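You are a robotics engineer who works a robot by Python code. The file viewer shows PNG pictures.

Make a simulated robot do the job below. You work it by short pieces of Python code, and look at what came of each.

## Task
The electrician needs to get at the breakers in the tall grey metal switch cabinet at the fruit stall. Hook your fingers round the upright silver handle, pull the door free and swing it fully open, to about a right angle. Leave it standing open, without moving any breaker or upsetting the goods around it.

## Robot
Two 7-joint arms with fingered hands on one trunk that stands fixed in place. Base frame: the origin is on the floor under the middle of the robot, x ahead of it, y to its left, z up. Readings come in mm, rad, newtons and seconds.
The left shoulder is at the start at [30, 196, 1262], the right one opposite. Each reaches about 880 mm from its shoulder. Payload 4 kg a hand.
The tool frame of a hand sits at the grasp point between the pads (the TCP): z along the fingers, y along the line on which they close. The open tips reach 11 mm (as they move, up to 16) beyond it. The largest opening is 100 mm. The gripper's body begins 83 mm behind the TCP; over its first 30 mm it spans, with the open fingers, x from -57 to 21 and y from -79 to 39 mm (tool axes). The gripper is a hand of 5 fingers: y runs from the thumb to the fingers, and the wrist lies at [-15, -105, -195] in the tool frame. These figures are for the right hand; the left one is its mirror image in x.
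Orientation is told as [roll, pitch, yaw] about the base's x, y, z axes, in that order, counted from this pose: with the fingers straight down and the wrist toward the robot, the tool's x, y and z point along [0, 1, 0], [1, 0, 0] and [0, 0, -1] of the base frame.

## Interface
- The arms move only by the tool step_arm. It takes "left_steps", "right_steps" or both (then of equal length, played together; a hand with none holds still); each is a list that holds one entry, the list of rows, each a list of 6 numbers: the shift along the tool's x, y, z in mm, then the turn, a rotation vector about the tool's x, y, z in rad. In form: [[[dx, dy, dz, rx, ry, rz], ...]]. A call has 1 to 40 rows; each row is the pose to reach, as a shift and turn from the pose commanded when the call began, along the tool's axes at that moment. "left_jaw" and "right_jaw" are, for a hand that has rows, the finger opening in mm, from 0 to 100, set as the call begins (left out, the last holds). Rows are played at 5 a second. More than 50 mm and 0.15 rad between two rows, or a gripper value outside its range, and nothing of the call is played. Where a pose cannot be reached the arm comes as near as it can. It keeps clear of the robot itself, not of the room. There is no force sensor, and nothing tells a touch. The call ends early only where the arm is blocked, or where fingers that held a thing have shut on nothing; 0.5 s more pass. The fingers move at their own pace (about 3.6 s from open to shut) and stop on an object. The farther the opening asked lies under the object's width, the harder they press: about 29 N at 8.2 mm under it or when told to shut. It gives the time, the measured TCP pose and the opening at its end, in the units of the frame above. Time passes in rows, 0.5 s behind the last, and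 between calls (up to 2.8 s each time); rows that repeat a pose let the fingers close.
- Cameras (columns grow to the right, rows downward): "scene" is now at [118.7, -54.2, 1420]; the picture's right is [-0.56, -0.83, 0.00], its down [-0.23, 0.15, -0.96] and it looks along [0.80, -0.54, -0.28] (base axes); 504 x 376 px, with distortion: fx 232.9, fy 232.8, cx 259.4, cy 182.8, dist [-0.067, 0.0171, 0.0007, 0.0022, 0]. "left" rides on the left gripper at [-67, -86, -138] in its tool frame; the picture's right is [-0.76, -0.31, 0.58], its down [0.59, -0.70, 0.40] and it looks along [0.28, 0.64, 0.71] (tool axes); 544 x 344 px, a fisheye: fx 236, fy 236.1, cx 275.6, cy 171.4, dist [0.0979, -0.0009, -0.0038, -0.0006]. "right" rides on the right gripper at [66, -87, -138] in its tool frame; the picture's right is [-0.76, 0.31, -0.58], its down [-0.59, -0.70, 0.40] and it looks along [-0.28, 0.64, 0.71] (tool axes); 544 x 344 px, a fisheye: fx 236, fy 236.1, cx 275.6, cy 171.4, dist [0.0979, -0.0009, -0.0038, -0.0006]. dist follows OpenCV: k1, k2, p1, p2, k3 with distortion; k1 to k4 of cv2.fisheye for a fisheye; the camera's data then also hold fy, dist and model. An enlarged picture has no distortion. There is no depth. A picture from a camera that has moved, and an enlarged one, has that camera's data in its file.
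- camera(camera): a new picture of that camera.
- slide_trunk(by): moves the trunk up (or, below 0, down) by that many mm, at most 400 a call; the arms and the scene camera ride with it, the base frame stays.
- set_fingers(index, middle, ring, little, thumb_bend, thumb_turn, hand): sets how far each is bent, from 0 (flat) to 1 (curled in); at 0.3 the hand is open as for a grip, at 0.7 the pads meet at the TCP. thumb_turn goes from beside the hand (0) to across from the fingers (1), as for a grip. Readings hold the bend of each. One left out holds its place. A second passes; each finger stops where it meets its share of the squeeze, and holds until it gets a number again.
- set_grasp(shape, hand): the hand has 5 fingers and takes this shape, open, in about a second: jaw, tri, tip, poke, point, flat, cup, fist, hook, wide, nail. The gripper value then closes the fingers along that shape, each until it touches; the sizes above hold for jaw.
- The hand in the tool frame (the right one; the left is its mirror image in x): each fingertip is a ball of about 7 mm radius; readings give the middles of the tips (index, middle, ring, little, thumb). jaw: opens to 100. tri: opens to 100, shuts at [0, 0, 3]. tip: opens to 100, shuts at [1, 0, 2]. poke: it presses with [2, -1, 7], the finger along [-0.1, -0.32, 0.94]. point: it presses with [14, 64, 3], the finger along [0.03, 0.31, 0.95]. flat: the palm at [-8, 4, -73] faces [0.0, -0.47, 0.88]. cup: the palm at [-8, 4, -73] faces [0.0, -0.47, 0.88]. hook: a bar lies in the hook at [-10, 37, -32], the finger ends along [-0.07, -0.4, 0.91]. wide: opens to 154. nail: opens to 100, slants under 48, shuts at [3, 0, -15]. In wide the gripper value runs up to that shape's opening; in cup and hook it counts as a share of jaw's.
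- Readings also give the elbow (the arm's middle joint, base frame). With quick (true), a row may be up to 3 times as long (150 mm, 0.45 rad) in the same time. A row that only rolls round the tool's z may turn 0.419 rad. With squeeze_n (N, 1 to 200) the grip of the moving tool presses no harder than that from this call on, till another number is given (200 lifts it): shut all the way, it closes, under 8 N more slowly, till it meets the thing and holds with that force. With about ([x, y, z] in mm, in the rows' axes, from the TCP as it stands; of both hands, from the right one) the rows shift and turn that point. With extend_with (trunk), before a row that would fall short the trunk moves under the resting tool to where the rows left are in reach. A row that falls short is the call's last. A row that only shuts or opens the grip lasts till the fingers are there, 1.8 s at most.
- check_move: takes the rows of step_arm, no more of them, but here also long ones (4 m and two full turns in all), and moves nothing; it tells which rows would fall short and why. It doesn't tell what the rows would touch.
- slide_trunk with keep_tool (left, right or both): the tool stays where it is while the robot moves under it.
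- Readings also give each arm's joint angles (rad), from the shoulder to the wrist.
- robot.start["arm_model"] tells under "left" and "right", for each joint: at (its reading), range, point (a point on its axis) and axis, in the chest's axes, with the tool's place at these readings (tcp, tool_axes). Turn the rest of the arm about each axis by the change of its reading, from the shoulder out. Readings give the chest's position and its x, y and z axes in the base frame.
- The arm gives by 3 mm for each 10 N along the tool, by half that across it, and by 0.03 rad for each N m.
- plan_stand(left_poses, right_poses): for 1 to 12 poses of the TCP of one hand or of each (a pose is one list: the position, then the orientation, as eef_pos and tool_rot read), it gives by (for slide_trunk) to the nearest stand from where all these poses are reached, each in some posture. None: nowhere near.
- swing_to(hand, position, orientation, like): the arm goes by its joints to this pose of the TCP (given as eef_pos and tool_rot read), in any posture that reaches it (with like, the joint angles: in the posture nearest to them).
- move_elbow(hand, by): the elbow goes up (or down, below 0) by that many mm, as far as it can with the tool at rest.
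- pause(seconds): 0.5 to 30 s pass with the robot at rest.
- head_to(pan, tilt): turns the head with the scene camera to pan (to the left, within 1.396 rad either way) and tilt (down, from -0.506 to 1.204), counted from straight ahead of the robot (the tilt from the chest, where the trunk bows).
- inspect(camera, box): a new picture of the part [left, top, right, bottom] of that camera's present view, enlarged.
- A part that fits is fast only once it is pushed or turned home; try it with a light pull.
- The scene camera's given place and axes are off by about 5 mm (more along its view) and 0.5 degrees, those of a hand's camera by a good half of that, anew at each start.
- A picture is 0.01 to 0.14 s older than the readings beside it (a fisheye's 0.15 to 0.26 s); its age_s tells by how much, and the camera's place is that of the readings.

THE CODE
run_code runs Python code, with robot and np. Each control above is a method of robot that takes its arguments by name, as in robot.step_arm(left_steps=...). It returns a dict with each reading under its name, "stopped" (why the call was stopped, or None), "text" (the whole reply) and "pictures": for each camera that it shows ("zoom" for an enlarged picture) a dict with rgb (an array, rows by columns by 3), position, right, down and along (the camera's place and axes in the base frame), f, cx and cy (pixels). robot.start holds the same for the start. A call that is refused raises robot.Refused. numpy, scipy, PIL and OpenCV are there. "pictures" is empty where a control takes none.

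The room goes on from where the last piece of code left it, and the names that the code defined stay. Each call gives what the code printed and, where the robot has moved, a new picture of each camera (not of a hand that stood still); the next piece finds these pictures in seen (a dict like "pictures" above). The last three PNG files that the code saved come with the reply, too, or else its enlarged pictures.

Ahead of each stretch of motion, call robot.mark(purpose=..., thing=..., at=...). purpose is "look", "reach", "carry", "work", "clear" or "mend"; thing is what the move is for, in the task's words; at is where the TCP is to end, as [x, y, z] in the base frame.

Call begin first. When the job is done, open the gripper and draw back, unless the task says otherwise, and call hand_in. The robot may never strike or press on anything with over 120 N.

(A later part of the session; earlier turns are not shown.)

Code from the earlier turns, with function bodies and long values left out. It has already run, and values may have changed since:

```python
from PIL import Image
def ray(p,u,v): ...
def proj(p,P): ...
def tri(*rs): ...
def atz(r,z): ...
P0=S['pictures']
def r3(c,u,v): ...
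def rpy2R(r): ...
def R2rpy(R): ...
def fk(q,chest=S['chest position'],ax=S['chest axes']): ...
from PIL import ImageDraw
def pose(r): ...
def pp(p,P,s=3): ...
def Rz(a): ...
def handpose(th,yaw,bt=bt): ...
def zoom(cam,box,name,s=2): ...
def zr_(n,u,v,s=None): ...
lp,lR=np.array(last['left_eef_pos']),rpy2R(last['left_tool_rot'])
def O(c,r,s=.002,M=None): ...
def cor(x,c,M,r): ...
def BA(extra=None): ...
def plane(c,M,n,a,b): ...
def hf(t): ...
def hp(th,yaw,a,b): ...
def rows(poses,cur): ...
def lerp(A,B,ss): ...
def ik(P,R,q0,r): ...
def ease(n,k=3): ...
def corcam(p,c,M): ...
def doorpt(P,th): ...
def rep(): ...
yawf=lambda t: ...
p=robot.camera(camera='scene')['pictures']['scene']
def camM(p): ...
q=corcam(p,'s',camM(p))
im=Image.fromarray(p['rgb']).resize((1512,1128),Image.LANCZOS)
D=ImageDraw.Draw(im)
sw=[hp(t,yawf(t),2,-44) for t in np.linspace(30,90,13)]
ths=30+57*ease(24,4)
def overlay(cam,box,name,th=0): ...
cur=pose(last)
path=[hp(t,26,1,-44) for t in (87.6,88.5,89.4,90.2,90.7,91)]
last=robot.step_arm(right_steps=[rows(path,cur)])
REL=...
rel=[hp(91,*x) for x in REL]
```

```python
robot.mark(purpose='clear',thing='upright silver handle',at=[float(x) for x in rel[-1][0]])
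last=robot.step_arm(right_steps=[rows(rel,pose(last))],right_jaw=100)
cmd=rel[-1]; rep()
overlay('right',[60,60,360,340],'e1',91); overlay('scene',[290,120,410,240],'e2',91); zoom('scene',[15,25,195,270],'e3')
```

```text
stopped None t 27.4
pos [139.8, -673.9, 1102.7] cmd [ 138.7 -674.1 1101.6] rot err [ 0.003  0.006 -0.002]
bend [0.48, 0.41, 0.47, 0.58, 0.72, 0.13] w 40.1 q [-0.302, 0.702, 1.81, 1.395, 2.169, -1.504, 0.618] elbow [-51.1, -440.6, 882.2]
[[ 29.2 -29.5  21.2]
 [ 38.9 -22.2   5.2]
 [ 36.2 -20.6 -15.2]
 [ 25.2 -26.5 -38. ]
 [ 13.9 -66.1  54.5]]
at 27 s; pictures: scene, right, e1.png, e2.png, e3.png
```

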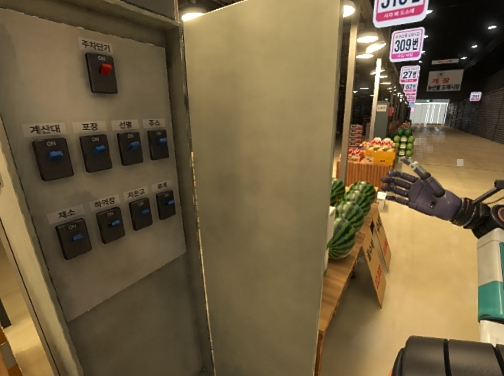

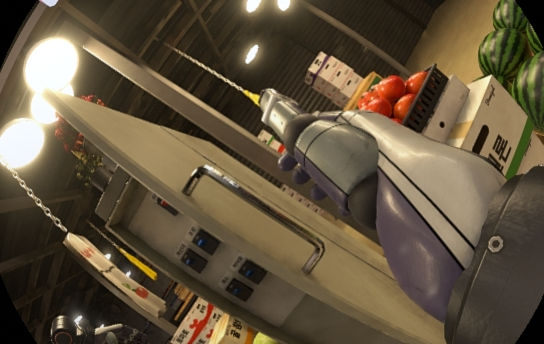

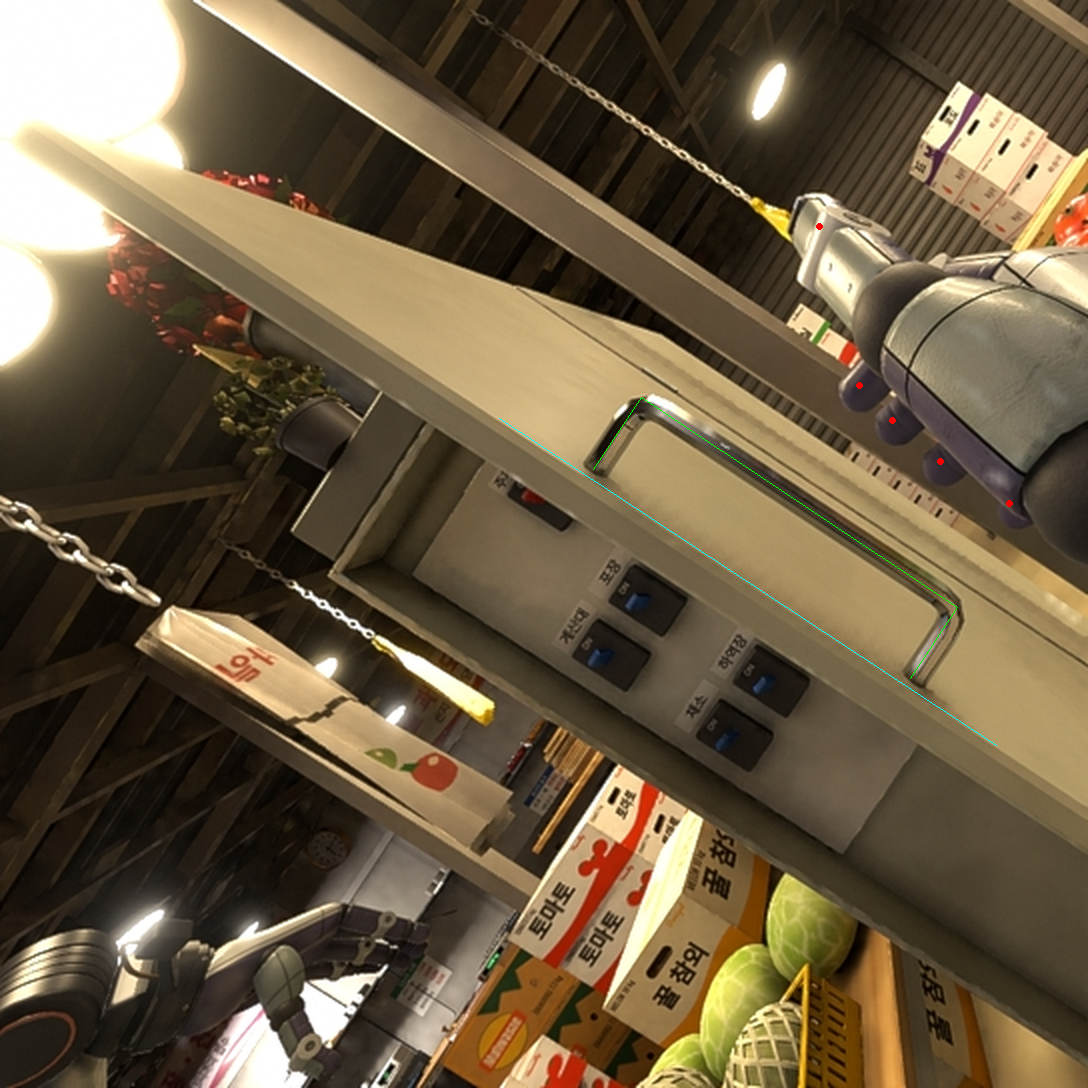

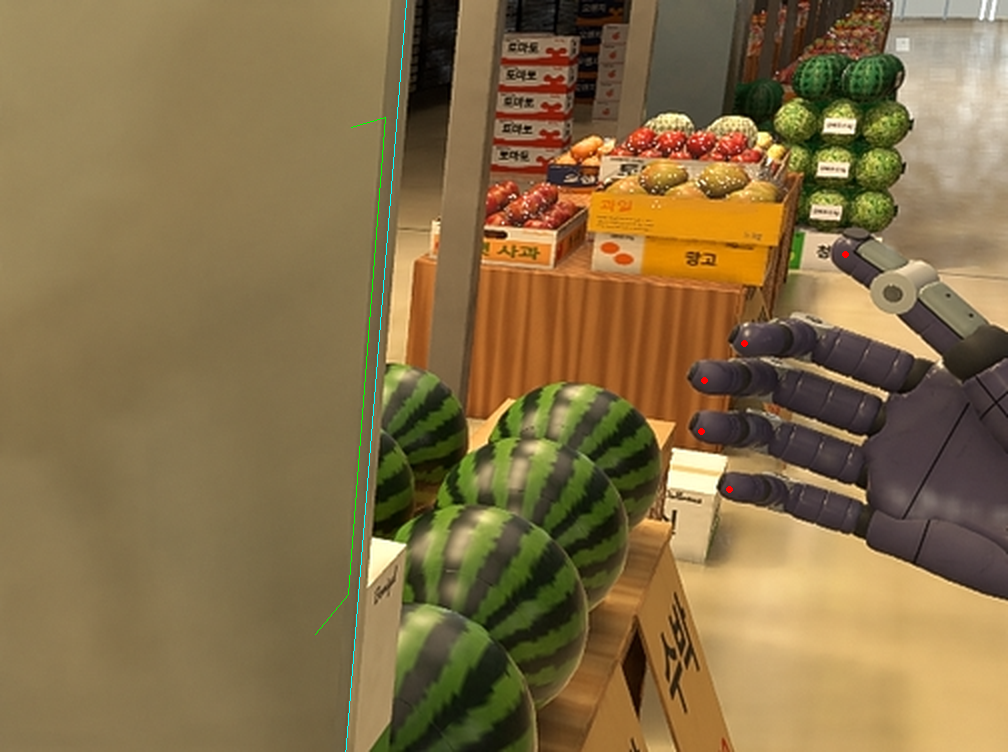

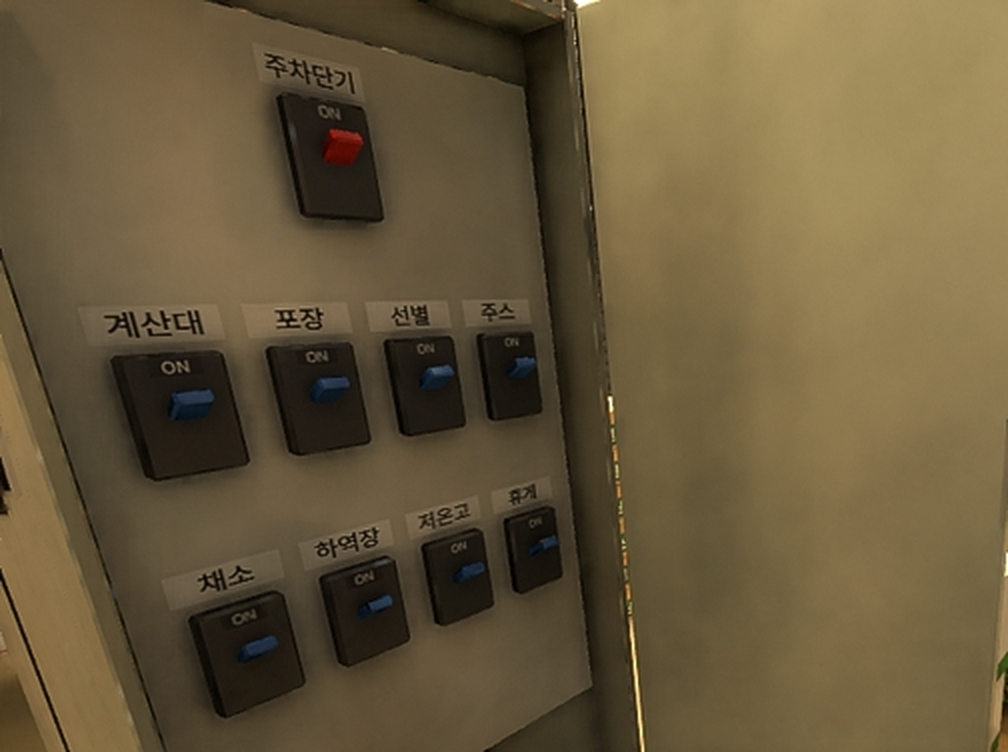

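Request:
hand_in()

```text
Handed in.
```

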